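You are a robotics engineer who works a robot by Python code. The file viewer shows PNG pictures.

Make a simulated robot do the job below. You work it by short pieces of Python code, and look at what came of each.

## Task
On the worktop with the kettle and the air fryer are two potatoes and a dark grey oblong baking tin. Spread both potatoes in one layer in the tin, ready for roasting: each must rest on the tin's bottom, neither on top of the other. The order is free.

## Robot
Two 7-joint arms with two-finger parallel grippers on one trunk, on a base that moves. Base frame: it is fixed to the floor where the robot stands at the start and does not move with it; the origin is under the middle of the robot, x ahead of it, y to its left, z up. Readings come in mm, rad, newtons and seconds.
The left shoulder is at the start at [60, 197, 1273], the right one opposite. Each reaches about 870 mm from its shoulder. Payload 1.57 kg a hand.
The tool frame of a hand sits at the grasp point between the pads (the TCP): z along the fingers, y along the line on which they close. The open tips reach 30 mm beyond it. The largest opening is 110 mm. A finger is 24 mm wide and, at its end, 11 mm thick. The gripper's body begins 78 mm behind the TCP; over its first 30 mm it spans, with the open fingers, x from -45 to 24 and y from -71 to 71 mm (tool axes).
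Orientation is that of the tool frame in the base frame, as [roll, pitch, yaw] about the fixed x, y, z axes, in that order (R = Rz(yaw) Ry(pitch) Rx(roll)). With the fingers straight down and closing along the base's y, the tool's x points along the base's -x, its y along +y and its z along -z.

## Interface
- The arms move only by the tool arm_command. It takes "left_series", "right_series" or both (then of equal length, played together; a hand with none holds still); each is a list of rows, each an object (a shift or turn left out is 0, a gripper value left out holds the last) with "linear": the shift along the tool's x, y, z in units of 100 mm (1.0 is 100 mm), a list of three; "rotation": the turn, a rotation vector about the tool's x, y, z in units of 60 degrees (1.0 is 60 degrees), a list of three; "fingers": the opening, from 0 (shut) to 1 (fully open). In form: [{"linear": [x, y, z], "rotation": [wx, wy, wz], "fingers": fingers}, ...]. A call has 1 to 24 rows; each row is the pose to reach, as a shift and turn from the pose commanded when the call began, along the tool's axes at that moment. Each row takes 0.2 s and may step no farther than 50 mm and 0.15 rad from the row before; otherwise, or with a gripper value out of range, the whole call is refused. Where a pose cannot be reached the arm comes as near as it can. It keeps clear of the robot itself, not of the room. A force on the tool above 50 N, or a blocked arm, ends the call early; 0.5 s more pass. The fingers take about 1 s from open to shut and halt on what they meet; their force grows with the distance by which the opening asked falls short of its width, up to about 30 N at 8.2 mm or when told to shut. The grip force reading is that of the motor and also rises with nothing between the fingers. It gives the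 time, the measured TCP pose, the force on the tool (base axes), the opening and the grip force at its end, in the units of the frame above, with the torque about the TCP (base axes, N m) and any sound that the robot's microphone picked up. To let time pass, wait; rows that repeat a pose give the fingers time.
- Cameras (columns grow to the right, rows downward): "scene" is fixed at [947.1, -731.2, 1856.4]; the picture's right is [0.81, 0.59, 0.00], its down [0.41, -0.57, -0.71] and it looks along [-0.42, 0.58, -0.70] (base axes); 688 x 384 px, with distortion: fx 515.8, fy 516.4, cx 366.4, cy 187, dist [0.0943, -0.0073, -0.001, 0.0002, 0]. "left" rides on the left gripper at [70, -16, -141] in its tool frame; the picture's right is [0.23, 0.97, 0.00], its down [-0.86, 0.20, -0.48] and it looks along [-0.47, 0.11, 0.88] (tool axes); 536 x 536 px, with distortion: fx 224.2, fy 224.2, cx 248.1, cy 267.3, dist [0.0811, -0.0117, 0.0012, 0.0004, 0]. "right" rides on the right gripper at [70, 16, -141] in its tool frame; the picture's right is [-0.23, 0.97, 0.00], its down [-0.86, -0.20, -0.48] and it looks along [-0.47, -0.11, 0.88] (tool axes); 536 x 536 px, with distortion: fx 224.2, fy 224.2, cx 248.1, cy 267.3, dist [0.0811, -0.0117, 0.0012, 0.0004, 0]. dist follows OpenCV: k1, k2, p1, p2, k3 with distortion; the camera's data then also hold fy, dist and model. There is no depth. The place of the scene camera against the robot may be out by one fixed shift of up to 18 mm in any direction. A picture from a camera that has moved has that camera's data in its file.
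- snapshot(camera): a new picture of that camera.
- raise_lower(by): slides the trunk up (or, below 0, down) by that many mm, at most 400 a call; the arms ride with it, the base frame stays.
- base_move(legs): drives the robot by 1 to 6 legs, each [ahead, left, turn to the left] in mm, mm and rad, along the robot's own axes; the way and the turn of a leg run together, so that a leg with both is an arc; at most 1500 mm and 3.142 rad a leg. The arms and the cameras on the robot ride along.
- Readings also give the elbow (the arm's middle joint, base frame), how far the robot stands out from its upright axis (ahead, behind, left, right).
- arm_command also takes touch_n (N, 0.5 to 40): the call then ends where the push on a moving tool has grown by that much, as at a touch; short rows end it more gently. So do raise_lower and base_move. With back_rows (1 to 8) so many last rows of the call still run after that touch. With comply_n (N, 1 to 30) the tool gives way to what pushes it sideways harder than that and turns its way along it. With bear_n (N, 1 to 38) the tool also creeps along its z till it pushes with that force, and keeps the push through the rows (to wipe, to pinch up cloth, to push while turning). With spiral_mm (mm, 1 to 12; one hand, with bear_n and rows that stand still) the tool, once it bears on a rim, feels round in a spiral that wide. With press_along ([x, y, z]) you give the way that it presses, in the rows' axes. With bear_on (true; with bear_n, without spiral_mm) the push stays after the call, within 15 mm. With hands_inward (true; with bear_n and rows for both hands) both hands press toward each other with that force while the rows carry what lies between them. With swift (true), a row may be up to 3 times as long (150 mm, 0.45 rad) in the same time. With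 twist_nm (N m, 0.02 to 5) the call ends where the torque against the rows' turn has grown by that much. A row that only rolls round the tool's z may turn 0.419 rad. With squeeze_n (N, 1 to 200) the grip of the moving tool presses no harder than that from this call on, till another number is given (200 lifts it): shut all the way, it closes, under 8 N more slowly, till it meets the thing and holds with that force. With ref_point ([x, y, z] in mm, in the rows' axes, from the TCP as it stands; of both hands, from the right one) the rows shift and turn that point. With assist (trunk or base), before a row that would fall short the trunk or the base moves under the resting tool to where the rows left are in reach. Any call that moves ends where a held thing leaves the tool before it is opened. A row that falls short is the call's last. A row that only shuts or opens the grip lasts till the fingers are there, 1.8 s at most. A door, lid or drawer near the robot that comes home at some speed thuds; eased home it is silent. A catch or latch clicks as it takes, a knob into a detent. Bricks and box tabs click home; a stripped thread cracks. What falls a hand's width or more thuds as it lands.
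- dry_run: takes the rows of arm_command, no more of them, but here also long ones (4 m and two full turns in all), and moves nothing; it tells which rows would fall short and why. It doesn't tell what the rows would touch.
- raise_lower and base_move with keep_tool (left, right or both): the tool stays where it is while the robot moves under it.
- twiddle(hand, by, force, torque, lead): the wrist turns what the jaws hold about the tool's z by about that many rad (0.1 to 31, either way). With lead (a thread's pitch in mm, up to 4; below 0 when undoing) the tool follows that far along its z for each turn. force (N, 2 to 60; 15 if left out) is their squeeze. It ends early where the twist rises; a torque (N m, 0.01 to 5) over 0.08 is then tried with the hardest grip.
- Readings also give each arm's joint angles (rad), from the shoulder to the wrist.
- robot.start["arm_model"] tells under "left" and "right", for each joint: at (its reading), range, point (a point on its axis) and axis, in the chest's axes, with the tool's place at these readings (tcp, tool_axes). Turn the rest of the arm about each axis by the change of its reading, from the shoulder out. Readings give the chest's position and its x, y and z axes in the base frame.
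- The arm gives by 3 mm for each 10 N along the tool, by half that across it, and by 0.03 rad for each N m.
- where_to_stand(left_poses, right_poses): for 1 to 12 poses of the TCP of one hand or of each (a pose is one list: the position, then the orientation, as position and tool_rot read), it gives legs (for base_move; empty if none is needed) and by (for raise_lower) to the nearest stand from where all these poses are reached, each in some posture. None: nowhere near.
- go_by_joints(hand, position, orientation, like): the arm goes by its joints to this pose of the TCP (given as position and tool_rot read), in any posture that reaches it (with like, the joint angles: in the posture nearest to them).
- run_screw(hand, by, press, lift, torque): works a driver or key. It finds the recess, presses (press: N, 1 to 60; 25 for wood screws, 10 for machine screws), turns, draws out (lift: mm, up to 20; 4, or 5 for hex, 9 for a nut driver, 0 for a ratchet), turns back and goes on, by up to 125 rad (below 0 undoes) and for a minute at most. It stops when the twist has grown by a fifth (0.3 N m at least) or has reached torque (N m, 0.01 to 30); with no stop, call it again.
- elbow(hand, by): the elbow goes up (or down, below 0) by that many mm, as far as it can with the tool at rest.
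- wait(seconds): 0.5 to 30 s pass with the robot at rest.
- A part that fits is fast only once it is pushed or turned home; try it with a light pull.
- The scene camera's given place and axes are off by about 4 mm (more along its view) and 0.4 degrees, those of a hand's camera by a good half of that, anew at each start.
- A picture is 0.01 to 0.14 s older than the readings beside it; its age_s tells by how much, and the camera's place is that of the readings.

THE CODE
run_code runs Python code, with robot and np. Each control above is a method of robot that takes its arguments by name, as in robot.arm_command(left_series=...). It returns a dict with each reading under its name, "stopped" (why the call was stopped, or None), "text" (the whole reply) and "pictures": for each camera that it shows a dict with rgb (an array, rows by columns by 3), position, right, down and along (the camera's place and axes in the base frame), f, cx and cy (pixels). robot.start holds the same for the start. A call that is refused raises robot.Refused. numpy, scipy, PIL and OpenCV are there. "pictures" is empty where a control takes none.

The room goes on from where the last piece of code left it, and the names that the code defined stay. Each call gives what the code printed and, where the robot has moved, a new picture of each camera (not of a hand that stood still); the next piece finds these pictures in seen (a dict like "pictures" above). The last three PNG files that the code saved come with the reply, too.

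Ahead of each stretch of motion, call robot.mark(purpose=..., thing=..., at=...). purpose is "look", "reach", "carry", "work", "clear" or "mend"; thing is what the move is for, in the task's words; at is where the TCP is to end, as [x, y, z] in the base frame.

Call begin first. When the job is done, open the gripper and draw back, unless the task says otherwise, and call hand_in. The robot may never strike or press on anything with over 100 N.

Request:
begin()

```text
The code runs in /workdir/runs/start0.
clock: 0.0
left_position: [516.4, 57.9, 1165.0]
left_tool_rot: [-3.141, -0.002, -3.141]
left_ft_force: [0.4, 0.8, -0.3]
left_torque: [-0.02, 0.02, -0.01]
left_grip_width: 110.0
left_grip_force: 0.0
left_joint angles: [-0.298, 0.52, -0.003, 1.545, 0.002, 1.077, 0.295]
left_elbow: [239.2, 143.7, 1523.9]
right_position: [369.9, -258.3, 1174.5]
right_tool_rot: [3.139, 0.001, 3.141]
right_ft_force: [-1.0, 0.4, -0.2]
right_torque: [0.03, -0.02, -0.02]
right_grip_width: 110.0
right_grip_force: 0.0
right_joint angles: [0.192, 0.037, -0.002, 2.197, 0.002, 0.906, -0.195]
right_elbow: [106.2, -205.9, 1582.9]
trunk travel left (down, up): [-768.0, 222.0]
robot x, y, heading: [0.8, 0.1, 0.002]
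stands out: [564.0, 289.0, 280.0, 329.0]
chest position: [2.0, -0.9, 1271.9]
chest axes: [[1.0, 0.0, -0.002], [0.0, 1.0, 0.0007], [0.002, -0.0007, 1.0]]
at 0 s; pictures: scene, right, left
```

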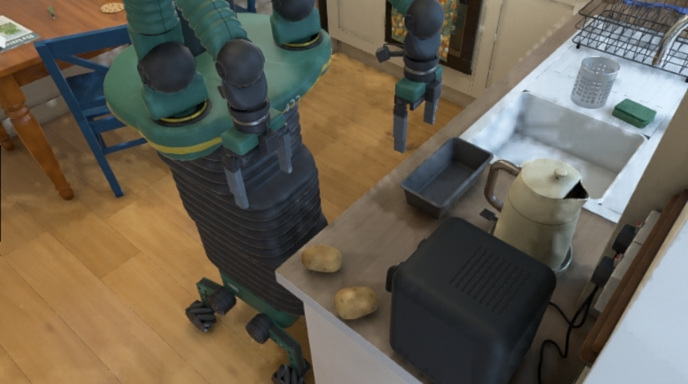

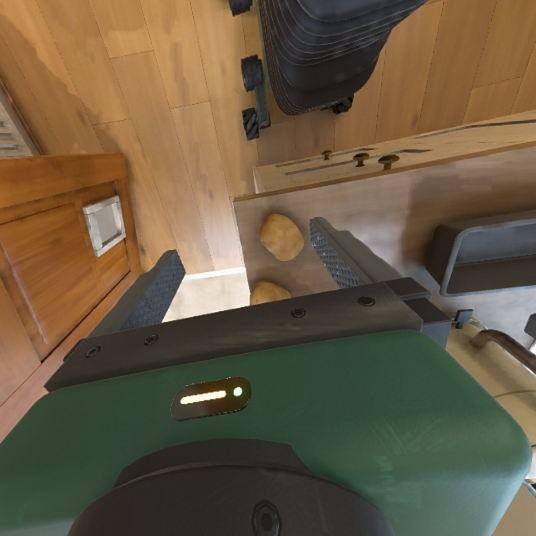

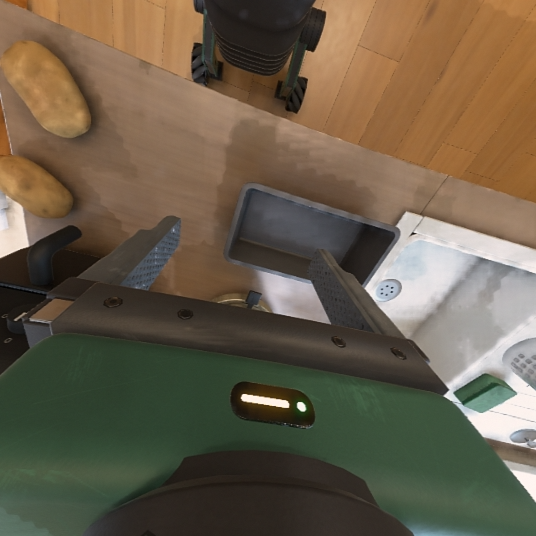

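```python
import cv2, numpy as np
from PIL import Image
S=robot.start
print(S.keys())
P=S['pictures']
for k,v in P.items():
    print(k,{a:(b if a!='rgb' else b.shape) for a,b in v.items()})
def crop(p,x0,y0,x1,y1,s,name,grid=10):
    im=p['rgb'][y0:y1,x0:x1]
    im=cv2.resize(im,None,fx=s,fy=s,interpolation=cv2.INTER_CUBIC)
    im=np.ascontiguousarray(im)
    if grid:
        for x in range((x0//grid+1)*grid,x1,grid):
            X=int((x-x0+0.5)*s)
            cv2.line(im,(X,0),(X,6),(255,255,0),1)
            if x%(2*grid)==0: cv2.putText(im,str(x),(X-12,18),0,0.4,(255,255,0),1)
        for y in range((y0//grid+1)*grid,y1,grid):
            Y=int((y-y0+0.5)*s)
            cv2.line(im,(0,Y),(6,Y),(255,255,0),1)
            if y%(2*grid)==0: cv2.putText(im,str(y),(8,Y+4),0,0.4,(255,255,0),1)
    Image.fromarray(im).save(name)
crop(P['scene'],260,110,540,340,4,'a.png')
crop(P['right'],210,170,536,350,4,'b.png')
crop(P['left'],0,20,430,320,3,'c.png')
print(S['arm_model'])
```

```text
dict_keys(['stopped', 'text', 'clock', 'left_position', 'left_tool_rot', 'left_ft_force', 'left_torque', 'left_grip_width', 'left_grip_force', 'left_joint angles', 'left_elbow', 'right_position', 'right_tool_rot', 'right_ft_force', 'right_torque', 'right_grip_width', 'right_grip_force', 'right_joint angles', 'right_elbow', 'trunk travel left (down, up)', 'robot x, y, heading', 'stands out', 'chest position', 'chest axes', 'pictures', 'arm_model'])
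scene {'position': array([ 947.1, -731.2, 1856.4]), 'right': array([0.8109, 0.5852, 0.    ]), 'down': array([ 0.4092, -0.567 , -0.7149]), 'along': array([-0.4183,  0.5797, -0.6992]), 'f': 515.8, 'cx': 366.4, 'cy': 187.0, 'fy': 516.4, 'dist': array([ 0.0943, -0.0073, -0.001 ,  0.0002,  0.    ]), 'model': 'radial', 'age_s': 0.021, 'rgb': (384, 688, 3)}
right {'position': array([ 298.2, -241.3, 1315.4]), 'right': array([0.2255, 0.9743, 0.0023]), 'down': array([ 0.8545, -0.1988,  0.48  ]), 'along': array([ 0.4681, -0.1063, -0.8773]), 'f': 224.2, 'cx': 248.1, 'cy': 267.3, 'fy': 224.2, 'dist': array([ 0.0811, -0.0117,  0.0012,  0.0004,  0.    ]), 'model': 'radial', 'age_s': 0.026, 'rgb': (536, 536, 3)}
left {'position': array([ 446.4,   41.3, 1305.5]), 'right': array([-2.273e-01,  9.738e-01, -5.000e-04]), 'down': array([0.8554, 0.2   , 0.4777]), 'along': array([ 0.4654,  0.1081, -0.8785]), 'f': 224.2, 'cx': 248.1, 'cy': 267.3, 'fy': 224.2, 'dist': array([ 0.0811, -0.0117,  0.0012,  0.0004,  0.    ]), 'model': 'radial', 'age_s': 0.037, 'rgb': (536, 536, 3)}
{'left': {'at': [-0.29897, 0.51976, -0.00419, 1.54427, 0.00209, 1.07617, 0.29444], 'range': [[-2.25147, 2.25147], [-0.31416, 2.70526], [-2.56563, 2.56563], [0.03491, 2.56563], [-2.86234, 2.86234], [-2.00713, 2.00713], [-3.00197, 3.00197]], 'point': [[57.7, 198.0, -99.1], [57.5, 198.0, 0.9], [101.6, 184.5, 81.9], [233.9, 143.8, 253.3], [333.5, 113.6, 237.9], [511.0, 59.8, 138.7], [511.3, 59.7, 68.7]], 'axis': [[-0.002, 0.0007, 1.0], [0.2945, 0.9556, -0.0001], [-0.473, 0.1457, -0.8689], [0.291, 0.9567, 0.002], [-0.8439, 0.2557, 0.4716], [0.2901, 0.957, 0.0002], [-0.0033, 0.0008, 1.0]], 'slides': [False, False, False, False, False, False, False], 'tcp': [511.8, 59.6, -104.3], 'tool_axes': [[-1.0, 0.0, -0.0033], [0.0, 1.0, -0.0008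], [0.0033, -0.0008, -1.0]]}, 'right': {'at': [0.19286, 0.03683, -0.0014, 2.19772, 0.0014, 0.906, -0.19513], 'range': [[-2.25147, 2.25147], [-0.31416, 2.70526], [-2.56563, 2.56563], [0.03491, 2.56563], [-2.86234, 2.86234], [-2.00713, 2.00713], [-3.00197, 3.00197]], 'point': [[57.7, -196.4, -98.8], [57.5, -196.3, 1.2], [60.7, -196.9, 94.3], [102.9, -205.2, 310.4], [201.0, -224.5, 277.6], [363.8, -256.5, 148.3], [364.1, -256.5, 78.3]], 'axis': [[0.002, -0.0007, -1.0], [0.1916, 0.9815, -0.0003], [0.0342, -0.0064, 0.9994], [0.1929, 0.9812, -0.0003], [0.7741, -0.1524, -0.6144], [0.1938, 0.981, 0.0008], [0.0032, 0.0002, -1.0]], 'slides': [False, False, False, False, False, False, False], 'tcp': [364.6, -256.5, -94.7], 'tool_axes': [[-1.0, 0.0, -0.0032], [-0.0001, 1.0, 0.0002], [0.0032, 0.0002, -1.0]]}}
at 0 s; pictures: a.png, b.png, c.png
```

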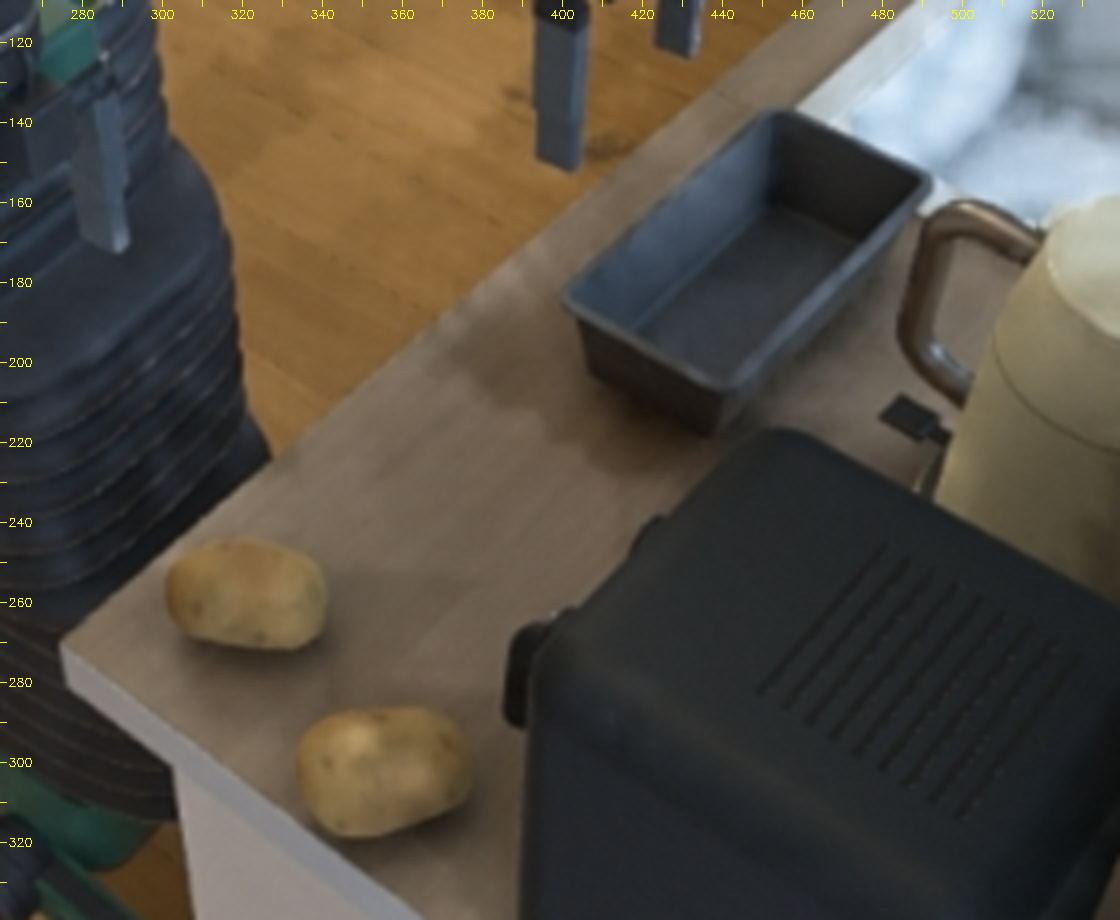

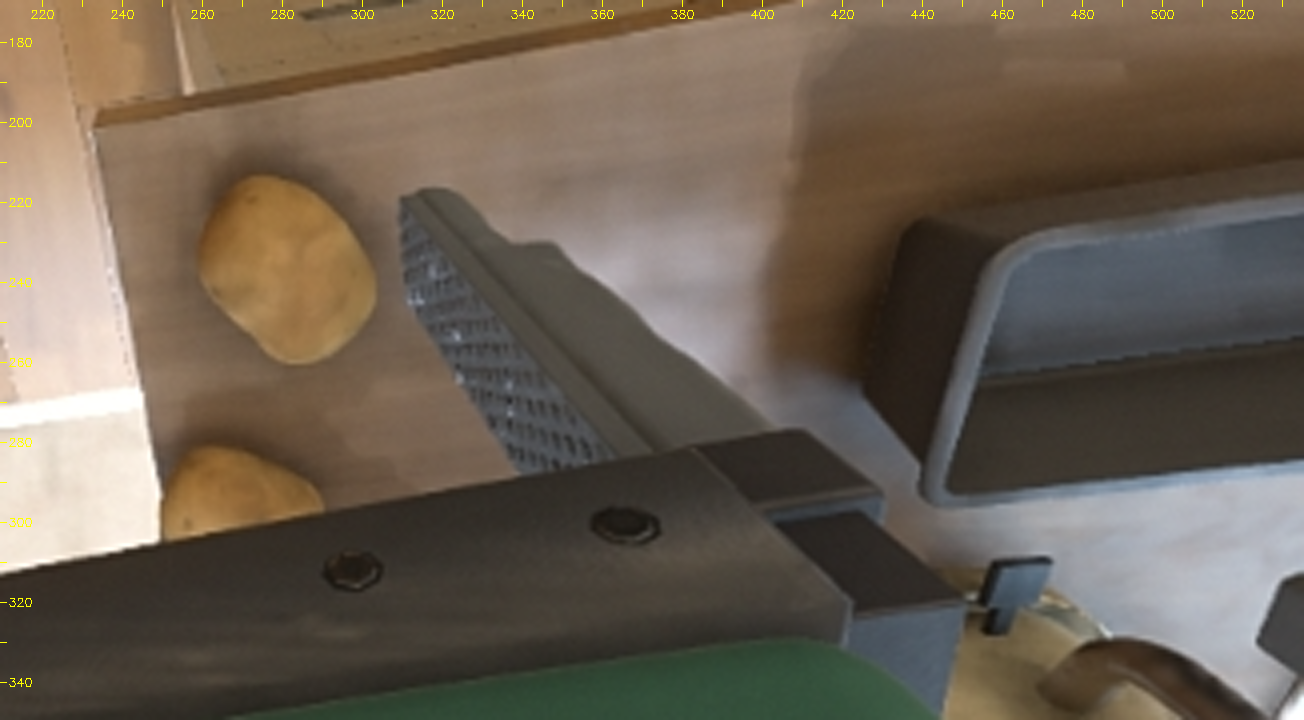

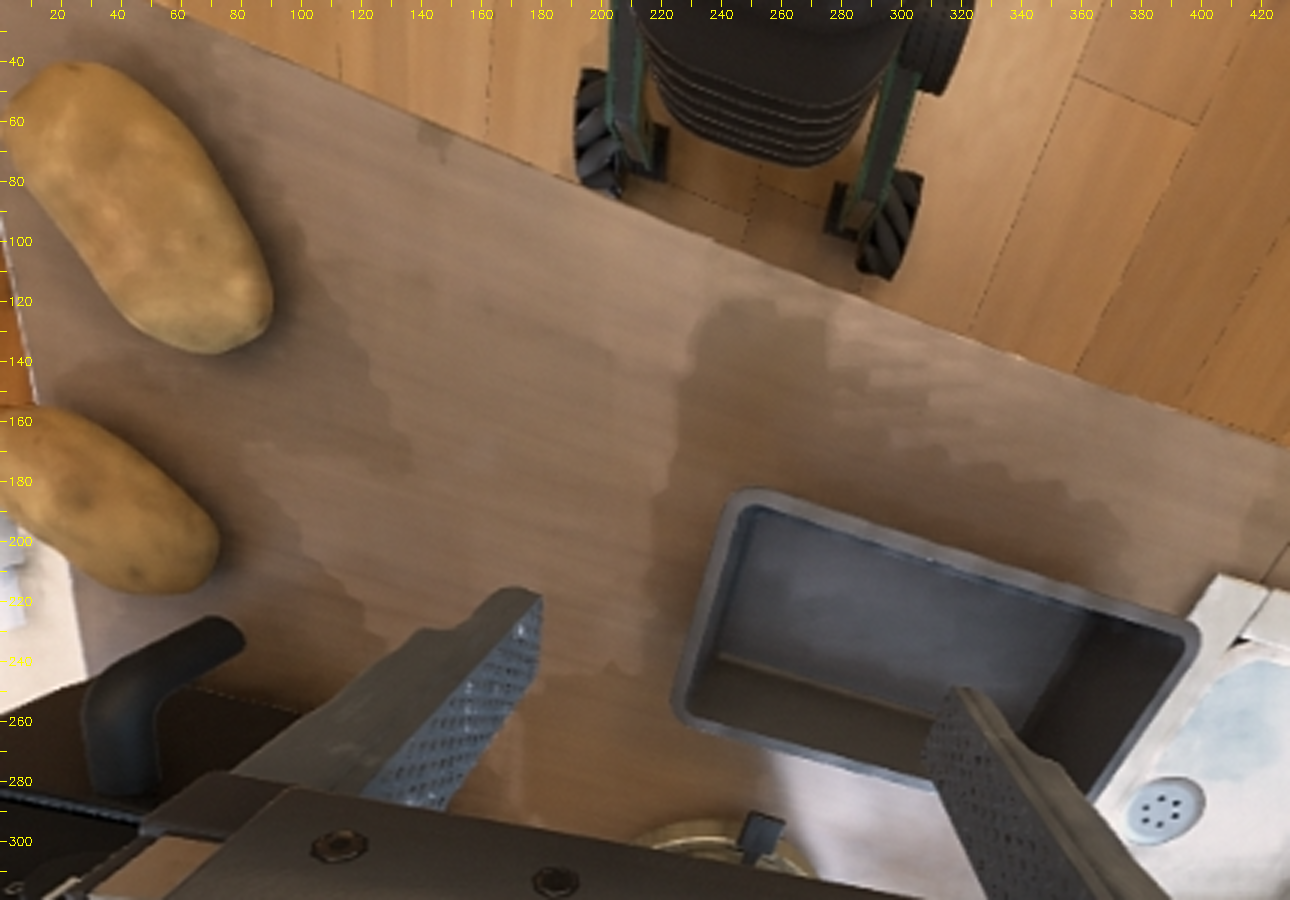

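```python
def ray(p,uv):
    K=np.array([[p['f'],0,p['cx']],[0,p['fy'],p['cy']],[0,0,1]])
    n=cv2.undistortPointsIter(np.array([[uv]],float),K,p['dist'],None,None,(3,100,1e-9))[0,0]
    d=p['right']*n[0]+p['down']*n[1]+p['along']
    return np.array(p['position'],float),d/np.linalg.norm(d)
def proj(p,X):
    X=np.atleast_2d(np.array(X,float))-p['position']
    c=np.stack([X@p['right'],X@p['down'],X@p['along']],1)
    K=np.array([[p['f'],0,p['cx']],[0,p['fy'],p['cy']],[0,0,1]])
    return cv2.projectPoints(c,np.zeros(3),np.zeros(3),K,p['dist'])[0][:,0]
def tri(obs):
    A=np.zeros((3,3));b=np.zeros(3);R=[]
    for p,uv in obs:
        o,d=ray(p,uv);M=np.eye(3)-np.outer(d,d);A+=M;b+=M@o;R.append((o,M))
    X=np.linalg.solve(A,b)
    return X.round(1),[round(float(np.linalg.norm(M@(X-o))),1) for o,M in R]
def onz(p,uv,z):
    o,d=ray(p,uv);return (o+d*(z-o[2])/d[2]).round(1)
sc,R_,L_=P['scene'],P['right'],P['left']
fa=lambda X,Y:(260+X/4-.5,110+Y/4-.5)
fb=lambda X,Y:(210+X/4-.5,170+Y/4-.5)
fc=lambda X,Y:(0+X/3-.5,20+Y/3-.5)
print('corner',tri([(sc,fa(60,643)),(R_,fb(95,127))]))
print('pot1',tri([(sc,fa(247,594)),(R_,fb(288,268)),(L_,fc(148,212))]),tri([(R_,fb(288,268)),(L_,fc(148,212))]))
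print('pot2',tri([(sc,fa(384,771)),(L_,fc(95,500))]))
print('tin near right',tri([(sc,fa(562,298)),(R_,fb(1005,240)),(L_,fc(738,490))]),tri([(R_,fb(1005,240)),(L_,fc(738,490))]))
print('tin far right',tri([(sc,fa(722,392)),(R_,fb(925,500)),(L_,fc(674,716))]),tri([(R_,fb(925,500)),(L_,fc(674,716))]))
print('tin near left',tri([(sc,fa(778,108)),(L_,fc(1198,628))]))
print('kettle switch',tri([(sc,fa(905,415)),(R_,fb(1015,580)),(L_,fc(762,832))]))
```

```text
corner (array([ 376.3, -286.4,  918.9]), [1.7, 1.7])
pot1 (array([ 451.8, -213. ,  938.4]), [2.8, 2.1, 3.3]) (array([ 454.3, -214.5,  932.1]), [0.3, 0.3])
pot2 (array([ 579.6, -258.1,  937.8]), [1.4, 1.4])
tin near right (array([488.4,  46.1, 981.1]), [4.8, 5.7, 4.2]) (array([493.1,  48.8, 968.8]), [0.8, 0.8])
tin far right (array([606.3,  36.6, 982. ]), [3.5, 5.1, 4.8]) (array([615.8,  40.2, 969.3]), [0.9, 0.9])
tin near left (array([505.1, 276.4, 989.9]), [1.8, 1.8])
kettle switch (array([690.7, 106.5, 954. ]), [3.3, 5.6, 3.2])
at 0 s; pictures: none, as the robot has not moved
```

```python
def overlay(p,pts,x0,y0,x1,y1,s,name,lines=[]):
    im=np.ascontiguousarray(cv2.resize(p['rgb'][y0:y1,x0:x1],None,fx=s,fy=s,interpolation=cv2.INTER_CUBIC))
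    T=lambda uv:(int(round((uv[0]-x0+.5)*s)),int(round((uv[1]-y0+.5)*s)))
    if len(pts):
        for uv in proj(p,pts): cv2.circle(im,T(uv),2,(255,0,0),-1)
    for l in lines:
        uv=proj(p,l)
        for a,b in zip(uv[:-1],uv[1:]): cv2.line(im,T(a),T(b),(0,255,0),1)
    Image.fromarray(im).save(name)
pts=[]
for h in('left','right'):
    c=np.array(S[h+'_position'])
    for sy in(-1,1):
        for yy in(55,66):
            for sx in(-12,12): pts.append(c+[sx,sy*yy,-30])
overlay(sc,pts,200,80,460,230,5,'a.png')
crop(sc,390,125,510,230,9,'b.png')
crop(L_,210,170,420,300,6,'c.png')
```

```text
at 0 s; pictures: a.png, b.png, c.png
```

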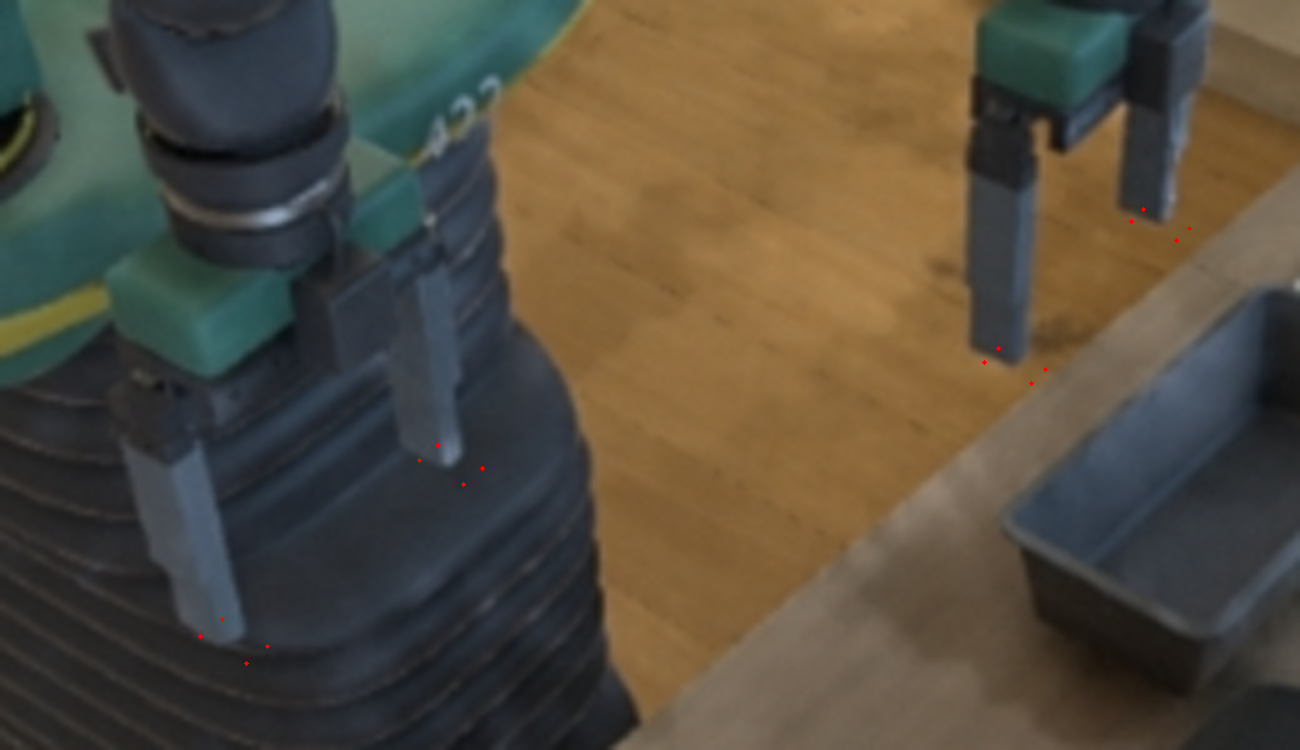

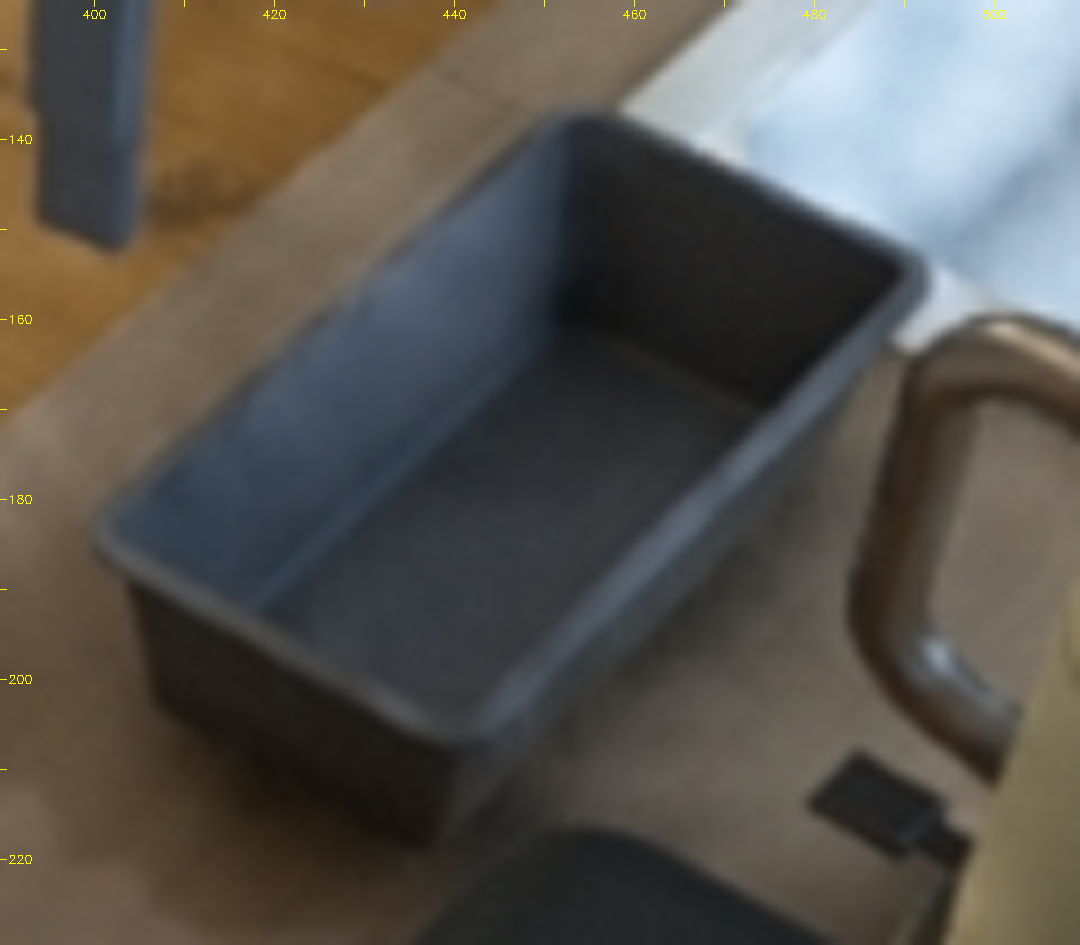

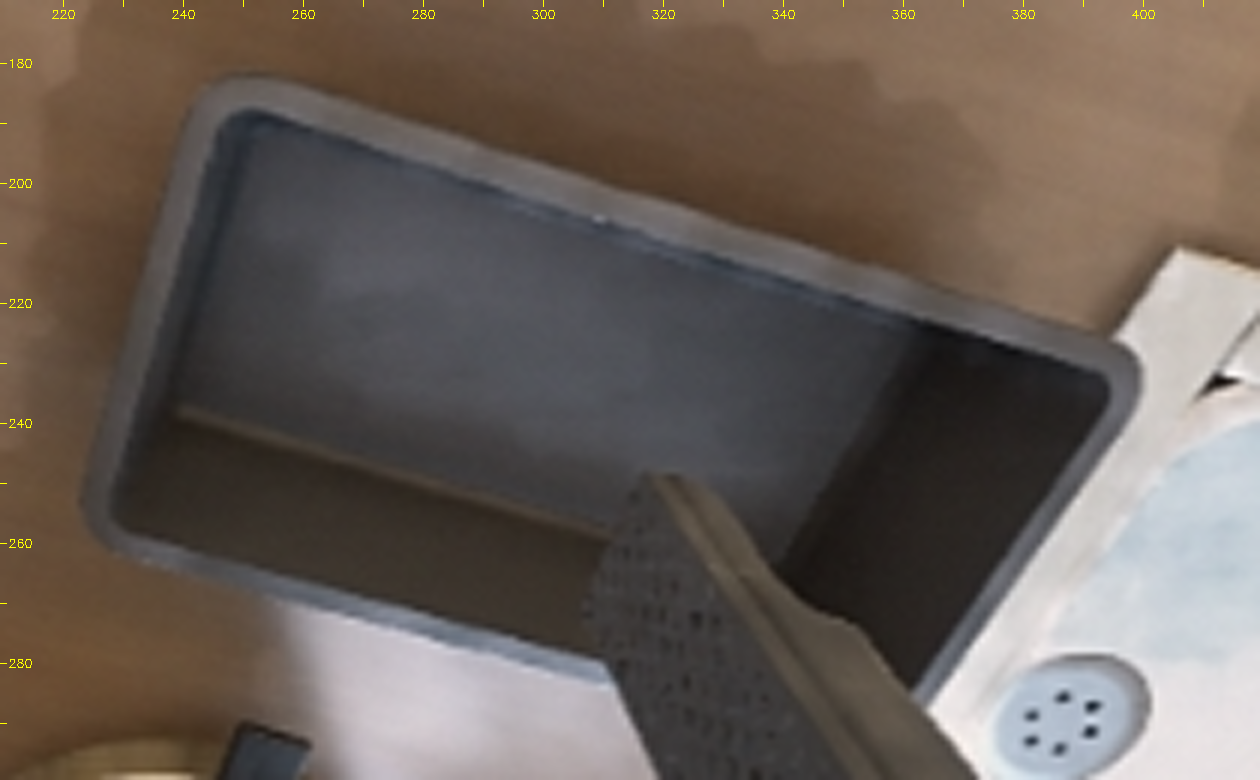

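```python
from scipy.optimize import least_squares
from scipy.spatial.transform import Rotation as Rot
fo=lambda X,Y:(200+X/5-.5,80+Y/5-.5)
fs=lambda X,Y:(390+X/9-.5,125+Y/9-.5)
fl=lambda X,Y:(210+X/6-.5,170+Y/6-.5)
cl=np.array(S['left_position']);cr=np.array(S['right_position'])
known=[(cl+[11,-65,-30],fo(1014,366)),(cl+[11,55,-30],fo(1162,223)),(cr+[11,-65,-30],fo(224,646)),(cr+[11,55,-30],fo(446,467)),(cl+[-11,-65,-30],fo(971,348)),(cl+[-11,55,-30],fo(1119,208))]
shared=[[('s',fa(60,643)),('r',fb(95,127))],
 [('s',fa(247,594)),('r',fb(288,268)),('l',fc(148,212))],
 [('s',fs(93,535)),('r',fb(1005,240)),('l',fl(215,80))],
 [('s',fs(460,745)),('r',fb(925,500)),('l',fl(88,535))],
 [('s',fs(807,803)),('r',fb(990,561)),('l',fl(243,722))],
 [('s',fs(857,749)),('r',fb(1052,556)),('l',fl(311,740))],
 [('s',fs(575,108)),('l',fl(1137,355))]]
def cams(x):
    out={}
    for i,(k,p) in enumerate((('s',sc),('r',R_),('l',L_))):
        q=dict(p);q['position']=p['position']+x[6*i:6*i+3];r=Rot.from_rotvec(x[6*i+3:6*i+6])
        for a in('right','down','along'):q[a]=r.apply(p[a])
        out[k]=q
    return out
X0=np.concatenate([tri([({'s':sc,'r':R_,'l':L_}[k],uv) for k,uv in o])[0] for o in shared])
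sig=np.array([11]*3+[.005]*3+([2]*3+[.003]*3)*2)
def res(x):
    C=cams(x);r=list(x[:18]/sig)
    for X,uv in known:r+=list((proj(C['s'],X)[0]-uv)/.7)
    for i,o in enumerate(shared):
        for k,uv in o:r+=list((proj(C[k],x[18+3*i:21+3*i])[0]-uv)/.8)
    return np.array(r)
f=least_squares(res,np.r_[np.zeros(18),X0],x_scale=np.r_[sig,np.ones(len(X0))])
print(f.x[:18].round(3).reshape(3,6));print(f.x[18:].reshape(-1,3).round(1));print(f.fun.round(1))
CAL=f.x[:18].copy();C=cams(CAL)
print('pot2',tri([(C['s'],fa(384,771)),(C['l'],fc(95,500))]))
```

```text
[[ 5.409e+00  4.734e+00 -5.001e+00 -3.000e-03 -0.000e+00 -1.000e-03]
 [ 1.450e-01  1.596e+00  2.346e+00  3.000e-03 -1.000e-03  1.000e-03]
 [-3.000e-01  3.110e-01 -3.280e-01  1.000e-03 -0.000e+00  1.000e-03]]
[[ 380.1 -283.8  909.5]
 [ 454.5 -211.8  934.7]
 [ 491.7   49.1  976.1]
 [ 612.    40.2  977.1]
 [ 683.7  100.1  946.7]
 [ 684.8  124.1  948.4]
 [ 506.6  287.1  974. ]]
[ 0.5  0.4 -0.5 -0.7 -0.1 -0.2  0.1  0.8  1.2  1.  -0.4  0.3 -0.1  0.2
 -0.2  0.3 -0.1  0.2  0.4 -0.2 -0.3  0.1  0.7  0.  -0.7  0.3  0.3 -0.6
 -0.  -0.6  0.4 -0.1 -0.3 -0.1 -0.8 -0.5 -0.1 -0.5 -0.1  0.6 -0.2  0.6
  0.1  0.9  0.5 -0.7  0.7  0.2  0.3  0.4 -0.2 -0.9  0.1  0.6  0.7 -0.5
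 -0.6  0.1 -0.4  0.2 -0.1 -0.2  0.2  0.5 -0.4  0.4  0.2  0.3]
pot2 (array([ 583.7, -258.7,  933.4]), [1.9, 1.9])
at 0 s; pictures: none, as the robot has not moved
```

```python
s_,r_,l_=C['s'],C['r'],C['l']
print('rim inner L',[onz(l_,fl(*u),975) for u in[(230,103),(1118,378),(103,527),(600,660),(910,690)]])
print('rim inner S',[onz(s_,fs(*u),975) for u in[(108,532),(570,112),(910,262),(455,732)]])
print('bottom L',[onz(l_,fl(*u),912) for u in[(175,408),(605,535),(925,325),(785,565),(250,130)]])
print('bottom S',[onz(s_,fs(*u),912) for u in[(258,610),(575,322),(762,412)]])
print('outer bottom S',[onz(s_,fs(*u),909) for u in[(155,705),(425,850)]])
crop(sc,290,232,395,330,10,'a.png')
crop(sc,370,140,620,384,4,'b.png')
crop(L_,0,140,130,340,5,'c.png')
```

```text
rim inner L [array([496.8,  53.1, 975. ]), array([512.6, 284.9, 975. ]), array([611. ,  44.3, 975. ]), array([620.3, 190.7, 975. ]), array([609.5, 278.9, 975. ])]
rim inner S [array([493.2,  55. , 975. ]), array([507. , 285.2, 975. ]), array([618.9, 281.4, 975. ]), array([606.6,  45. , 975. ])]
bottom L [array([597.1,  59. , 912. ]), array([608.3, 203.9, 912. ]), array([522.2, 269.5, 912. ]), array([605.5, 264. , 912. ]), array([512. ,  62.4, 912. ])]
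bottom S [array([512.3, 109.3, 912. ]), array([525.3, 270.4, 912. ]), array([589.8, 267. , 912. ])]
outer bottom S [array([507.2,  63.1, 909. ]), array([596. ,  59.9, 909. ])]
at 0 s; pictures: a.png, b.png, c.png
```

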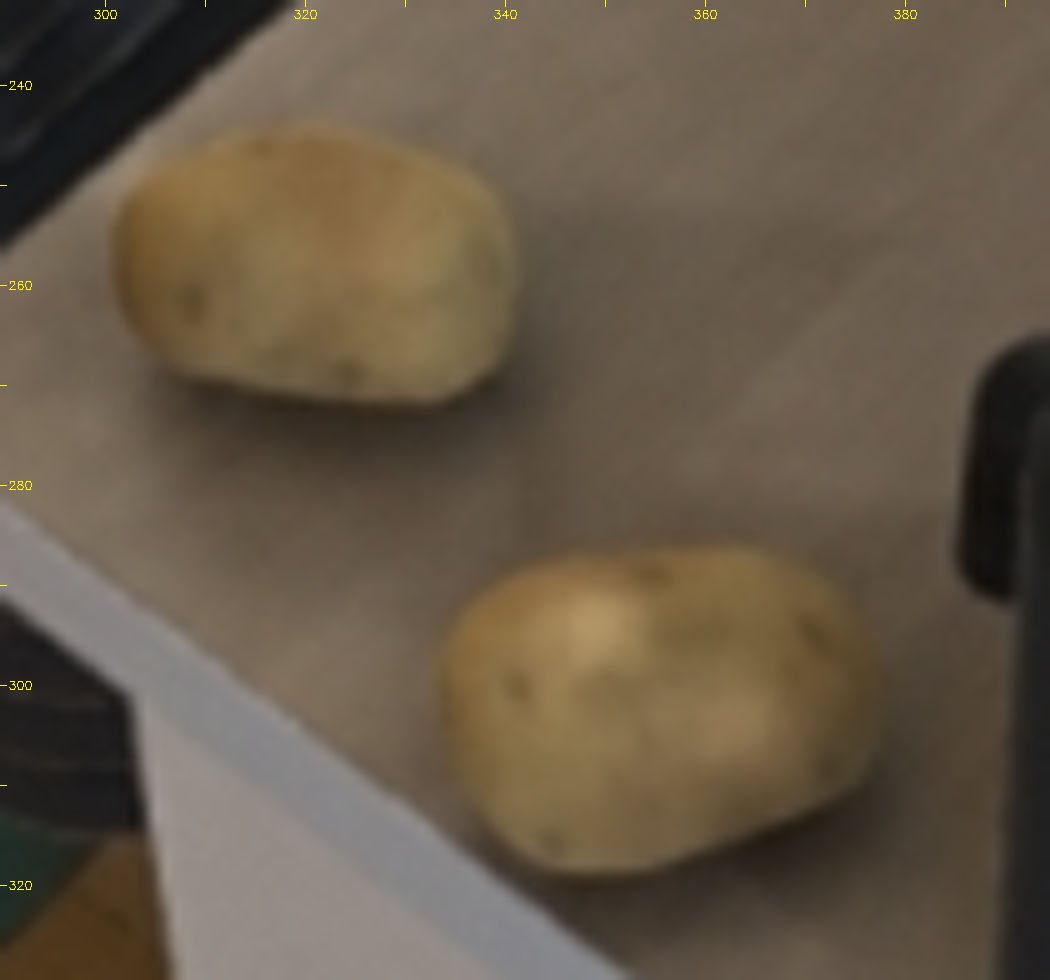

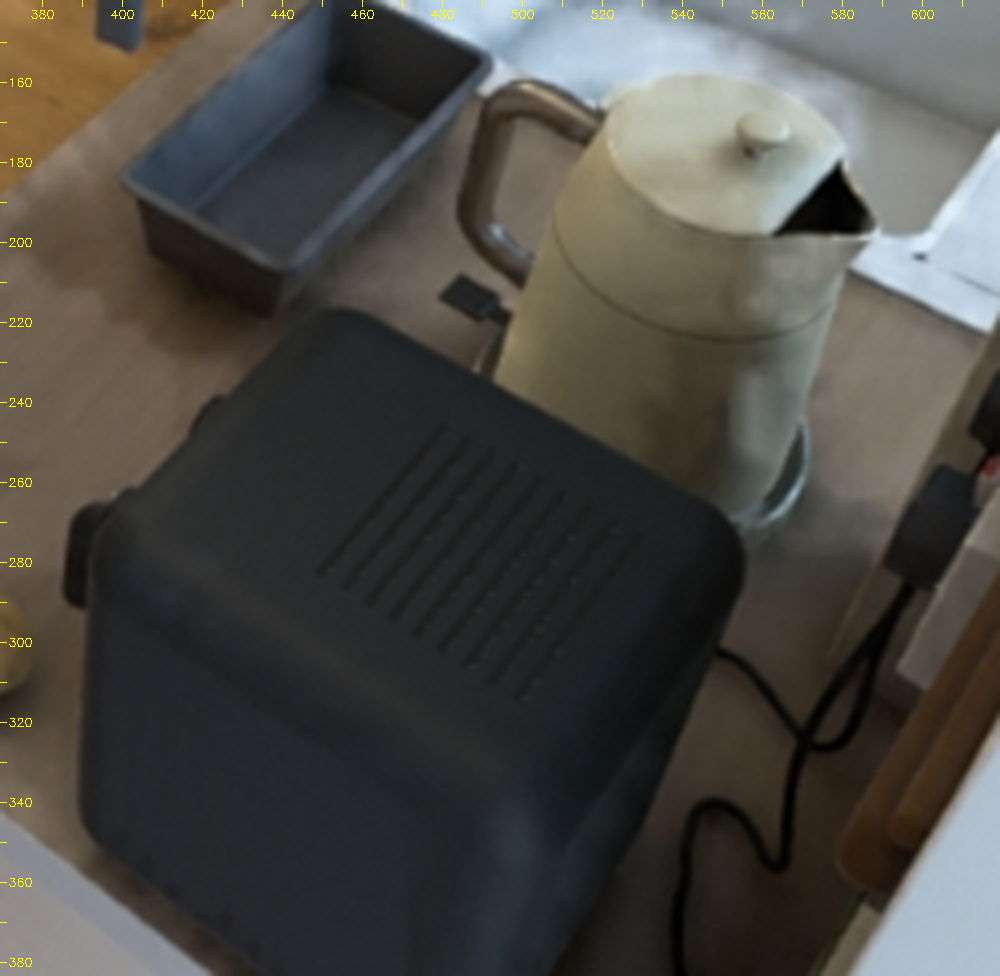

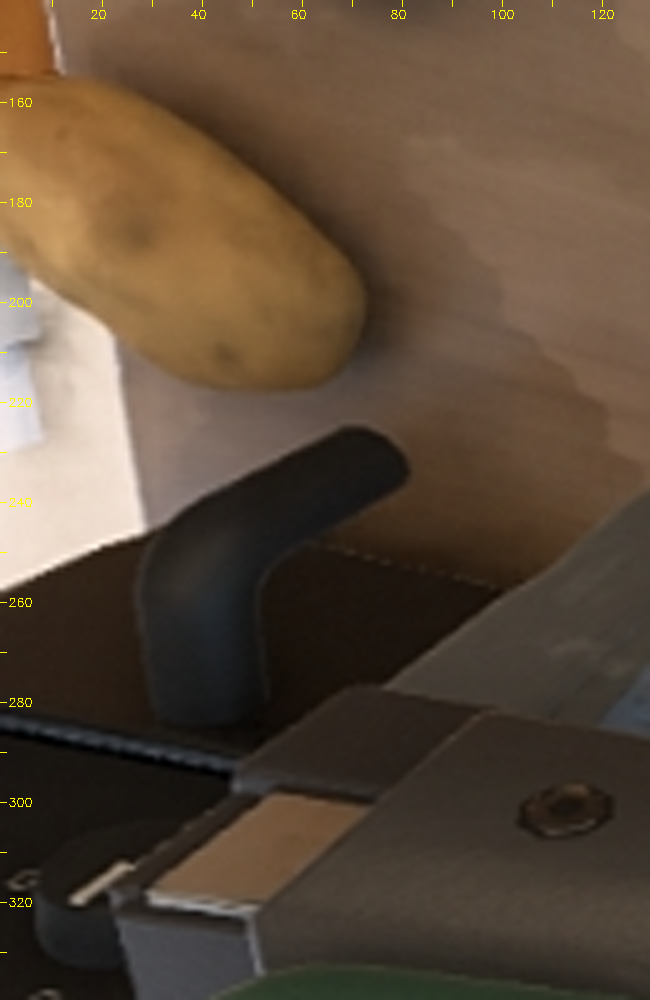

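```python
fp=lambda X,Y:(290+X/10-.5,232+Y/10-.5)
ff=lambda X,Y:(370+X/4-.5,140+Y/4-.5)
fh=lambda X,Y:(X/5-.5,140+Y/5-.5)
o1=[(s_,fp(*u)) for u in[(112,250),(135,180),(220,132),(320,120),(410,143),(485,182),(519,260),(508,350),(440,404),(330,402),(190,378),(135,330)]]
o1+=[(r_,fb(*u)) for u in[(260,176),(310,192),(350,226),(376,285),(355,335),(300,364),(265,348),(225,310),(200,265),(212,215)]]
o1+=[(l_,fc(*u)) for u in[(80,62),(150,90),(210,160),(255,240),(272,300),(250,343),(205,354),(125,320),(70,245),(15,175),(12,100)]]
o2=[(s_,fp(*u)) for u in[(440,690),(470,605),(560,555),(650,548),(750,547),(835,590),(883,690),(860,780),(770,830),(660,868),(560,876),(490,835),(452,765)]]
o2+=[(l_,fh(*u)) for u in[(20,75),(100,80),(200,130),(290,205),(355,275),(366,320),(335,378),(260,391),(180,378),(105,325),(35,275)]]
o2+=[(r_,fb(*u)) for u in[(162,520),(180,470),(215,447),(260,458),(300,478),(323,503)]]
def fitell(obs,c0,zt=909):
    rays=[ray(p,uv) for p,uv in obs]
    def rs(x):
        Rm=Rot.from_euler('z',x[6]).as_matrix();out=[]
        for o,d in rays:
            oo=Rm.T@(o-x[:3])/x[3:6];dd=Rm.T@d/x[3:6];dd/=np.linalg.norm(dd)
            out.append((np.linalg.norm(oo-dd*(oo@dd))-1)*30)
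        out.append((x[2]-x[5]-zt)*.3)
        return out
    f=least_squares(rs,np.r_[c0,42,30,25,.7]);return f.x.round(2),np.std(f.fun).round(2)
e1=fitell(o1,[454,-212,935]);e2=fitell(o2,[583,-258,935]);print(e1,e2)
print('handle bottom',tri([(s_,ff(80,595)),(l_,fh(365,460))]))
print('handle bend',tri([(s_,ff(90,520)),(l_,fh(200,560))]))
print('fryer base L',[onz(l_,fh(*u),915) for u in[(150,530),(320,545),(510,590)]])
print('fryer base S',[onz(s_,ff(*u),912) for u in[(80,810),(95,850),(250,960)]])
for z in(1150,1180,1210):print(z,[onz(s_,ff(*u),z) for u in[(120,530),(335,308),(740,540),(520,790)]])
print('knob',tri([(s_,ff(215,420)),(l_,fh(110,890))]))
print('edge',[onz(s_,fp(*u),909) for u in[(0,505),(630,975)]],[onz(r_,fb(*u),909) for u in[(95,127),(160,490)]])
print('kettle handle',tri([(s_,ff(510,100)),(r_,(536,362))]),tri([(s_,ff(478,225)),(r_,fb(1110,655))]))
```

```text
(array([ 4.5699e+02, -2.1159e+02,  9.3443e+02,  4.7400e+01,  3.4170e+01,
        2.9550e+01,  4.5000e-01]), np.float64(1.26)) (array([ 5.8514e+02, -2.5612e+02,  9.3337e+02,  4.7930e+01,  3.4960e+01,
        2.5360e+01,  8.6000e-01]), np.float64(1.61))
handle bottom (array([ 631.5, -200. ,  953.9]), [1.1, 1.1])
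handle bend (array([ 635.3, -198.7, 1019.5]), [2.0, 2.0])
fryer base L [array([ 698.1, -298.9,  915. ]), array([ 691.1, -245.1,  915. ]), array([ 695., -183.,  915.])]
fryer base S [array([ 685.4, -280.2,  912. ]), array([ 703. , -293.4,  912. ]), array([ 791.3, -296.2,  912. ])]
1150 [array([ 696.6, -279.4, 1150. ]), array([ 708.6, -118.4, 1150. ]), array([ 903.3, -134.8, 1150. ]), array([ 880. , -290.5, 1150. ])]
1180 [array([ 707.6, -298.5, 1180. ]), array([ 719. , -144.4, 1180. ]), array([ 905.4, -160.1, 1180. ]), array([ 883.1, -309.2, 1180. ])]
1210 [array([ 718.5, -317.7, 1210. ]), array([ 729.4, -170.4, 1210. ]), array([ 907.5, -185.4, 1210. ]), array([ 886.2, -327.8, 1210. ])]
knob (array([ 678.2, -166.3, 1095.4]), [0.4, 0.4])
edge [array([ 427.6, -288.2,  909. ]), array([ 607.9, -299. ,  909. ])] [array([ 380.5, -283.4,  909. ]), array([ 578.5, -298.7,  909. ])]
kettle handle (array([ 689. ,  123.7, 1073.4]), [12.7, 12.7]) (array([ 693.3,  108.1, 1003.7]), [3.2, 3.2])
at 0 s; pictures: none, as the robot has not moved
```

```python
from scipy.interpolate import PchipInterpolator
ST=dict(S)
def Rt(yaw): return Rot.from_euler('z',yaw)*Rot.from_matrix(np.diag([-1.,1,-1]))
def cur(h): return np.array(ST[h+'_position'],float),Rot.from_euler('xyz',ST[h+'_tool_rot'])
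def row(h,p,R,f=None):
    p0,R0=cur(h)
    r={'linear':(R0.inv().apply(np.array(p,float)-p0)/100).tolist(),'rotation':((R0.inv()*R).as_rotvec()/np.radians(60)).tolist()}
    if f is not None:r['fingers']=float(f)
    return r
def pose(p,yaw): return list(map(float,p))+Rt(yaw).as_euler('xyz').tolist()
print(robot.where_to_stand(left_poses=[pose([457,-212,947],.45),pose([457,-212,1060],.45),pose([562,214,948],.65),pose([562,214,1060],.65)],right_poses=[pose([585,-256,947],.86),pose([585,-256,1070],.86),pose([556,114,948],.65),pose([556,114,1060],.65)])['text'])
print(robot.dry_run(left_series=[row('left',p,Rt(y)) for p,y in[([457,-212,1060],.45),([457,-212,947],.45),([457,-212,1050],.45),([562,214,1050],.65),([562,214,948],.65)]],
  right_series=[row('right',[480,-440,1150],Rt(.6))]*5)['text'])
print(robot.dry_run(right_series=[row('right',p,Rt(y)) for p,y in[([480,-440,1150],.6),([575,-262,1060],.86),([585,-256,947],.86),([530,-230,1050],.8),([556,114,1050],.65),([556,114,948],.65)]],
  left_series=[row('left',[470,350,1165],Rt(.4))]*6)['text'])
def ell(e,n=40):
    t=np.linspace(0,2*np.pi,n);return e[:3]+Rot.from_euler('z',e[6]).apply(np.c_[e[3]*np.cos(t),e[4]*np.sin(t),0*t])
def ortho(p,z,x0,x1,y0,y1,s,name,lines=[]):
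    xs=np.arange(x1,x0,-1/s);ys=np.arange(y1,y0,-1/s)
    Y,X=np.meshgrid(ys,xs);uv=proj(p,np.c_[X.ravel(),Y.ravel(),np.full(X.size,z)]).astype(np.float32)
    im=cv2.remap(p['rgb'],uv[:,0].reshape(X.shape),uv[:,1].reshape(X.shape),cv2.INTER_CUBIC)
    T=lambda x,y:(int(round((y1-y)*s)),int(round((x1-x)*s)))
    for x in range(int(np.ceil(x0/20))*20,int(x1),20):
        cv2.putText(im,str(x),(0,T(x,0)[1]+4),0,.4,(255,255,0),1)
        for y in range(int(np.ceil(y0/20))*20,int(y1),20):cv2.circle(im,T(x,y),1,(255,255,0),-1)
    for y in range(int(np.ceil(y0/20))*20,int(y1),20):cv2.putText(im,str(y),(T(0,y)[0]-14,12),0,.4,(255,255,0),1)
    for l in lines:
        for a,b in zip(l[:-1],l[1:]):cv2.line(im,T(*a[:2]),T(*b[:2]),(0,255,0),1)
    Image.fromarray(im).save(name)
ortho(r_,935,380,640,-320,-140,4,'a.png',[ell(e1[0]),ell(e2[0])])
ortho(l_,975,470,650,20,310,4,'b.png')
ortho(s_,975,470,650,20,310,4,'c.png')
```

```text
legs: [[75.0, 0.0, 0.0], [0.0, 0.0, -0.262]]
by: 0.0
every row is in reach
every row is in reach
at 0 s; pictures: scene, a.png, b.png, c.png
```

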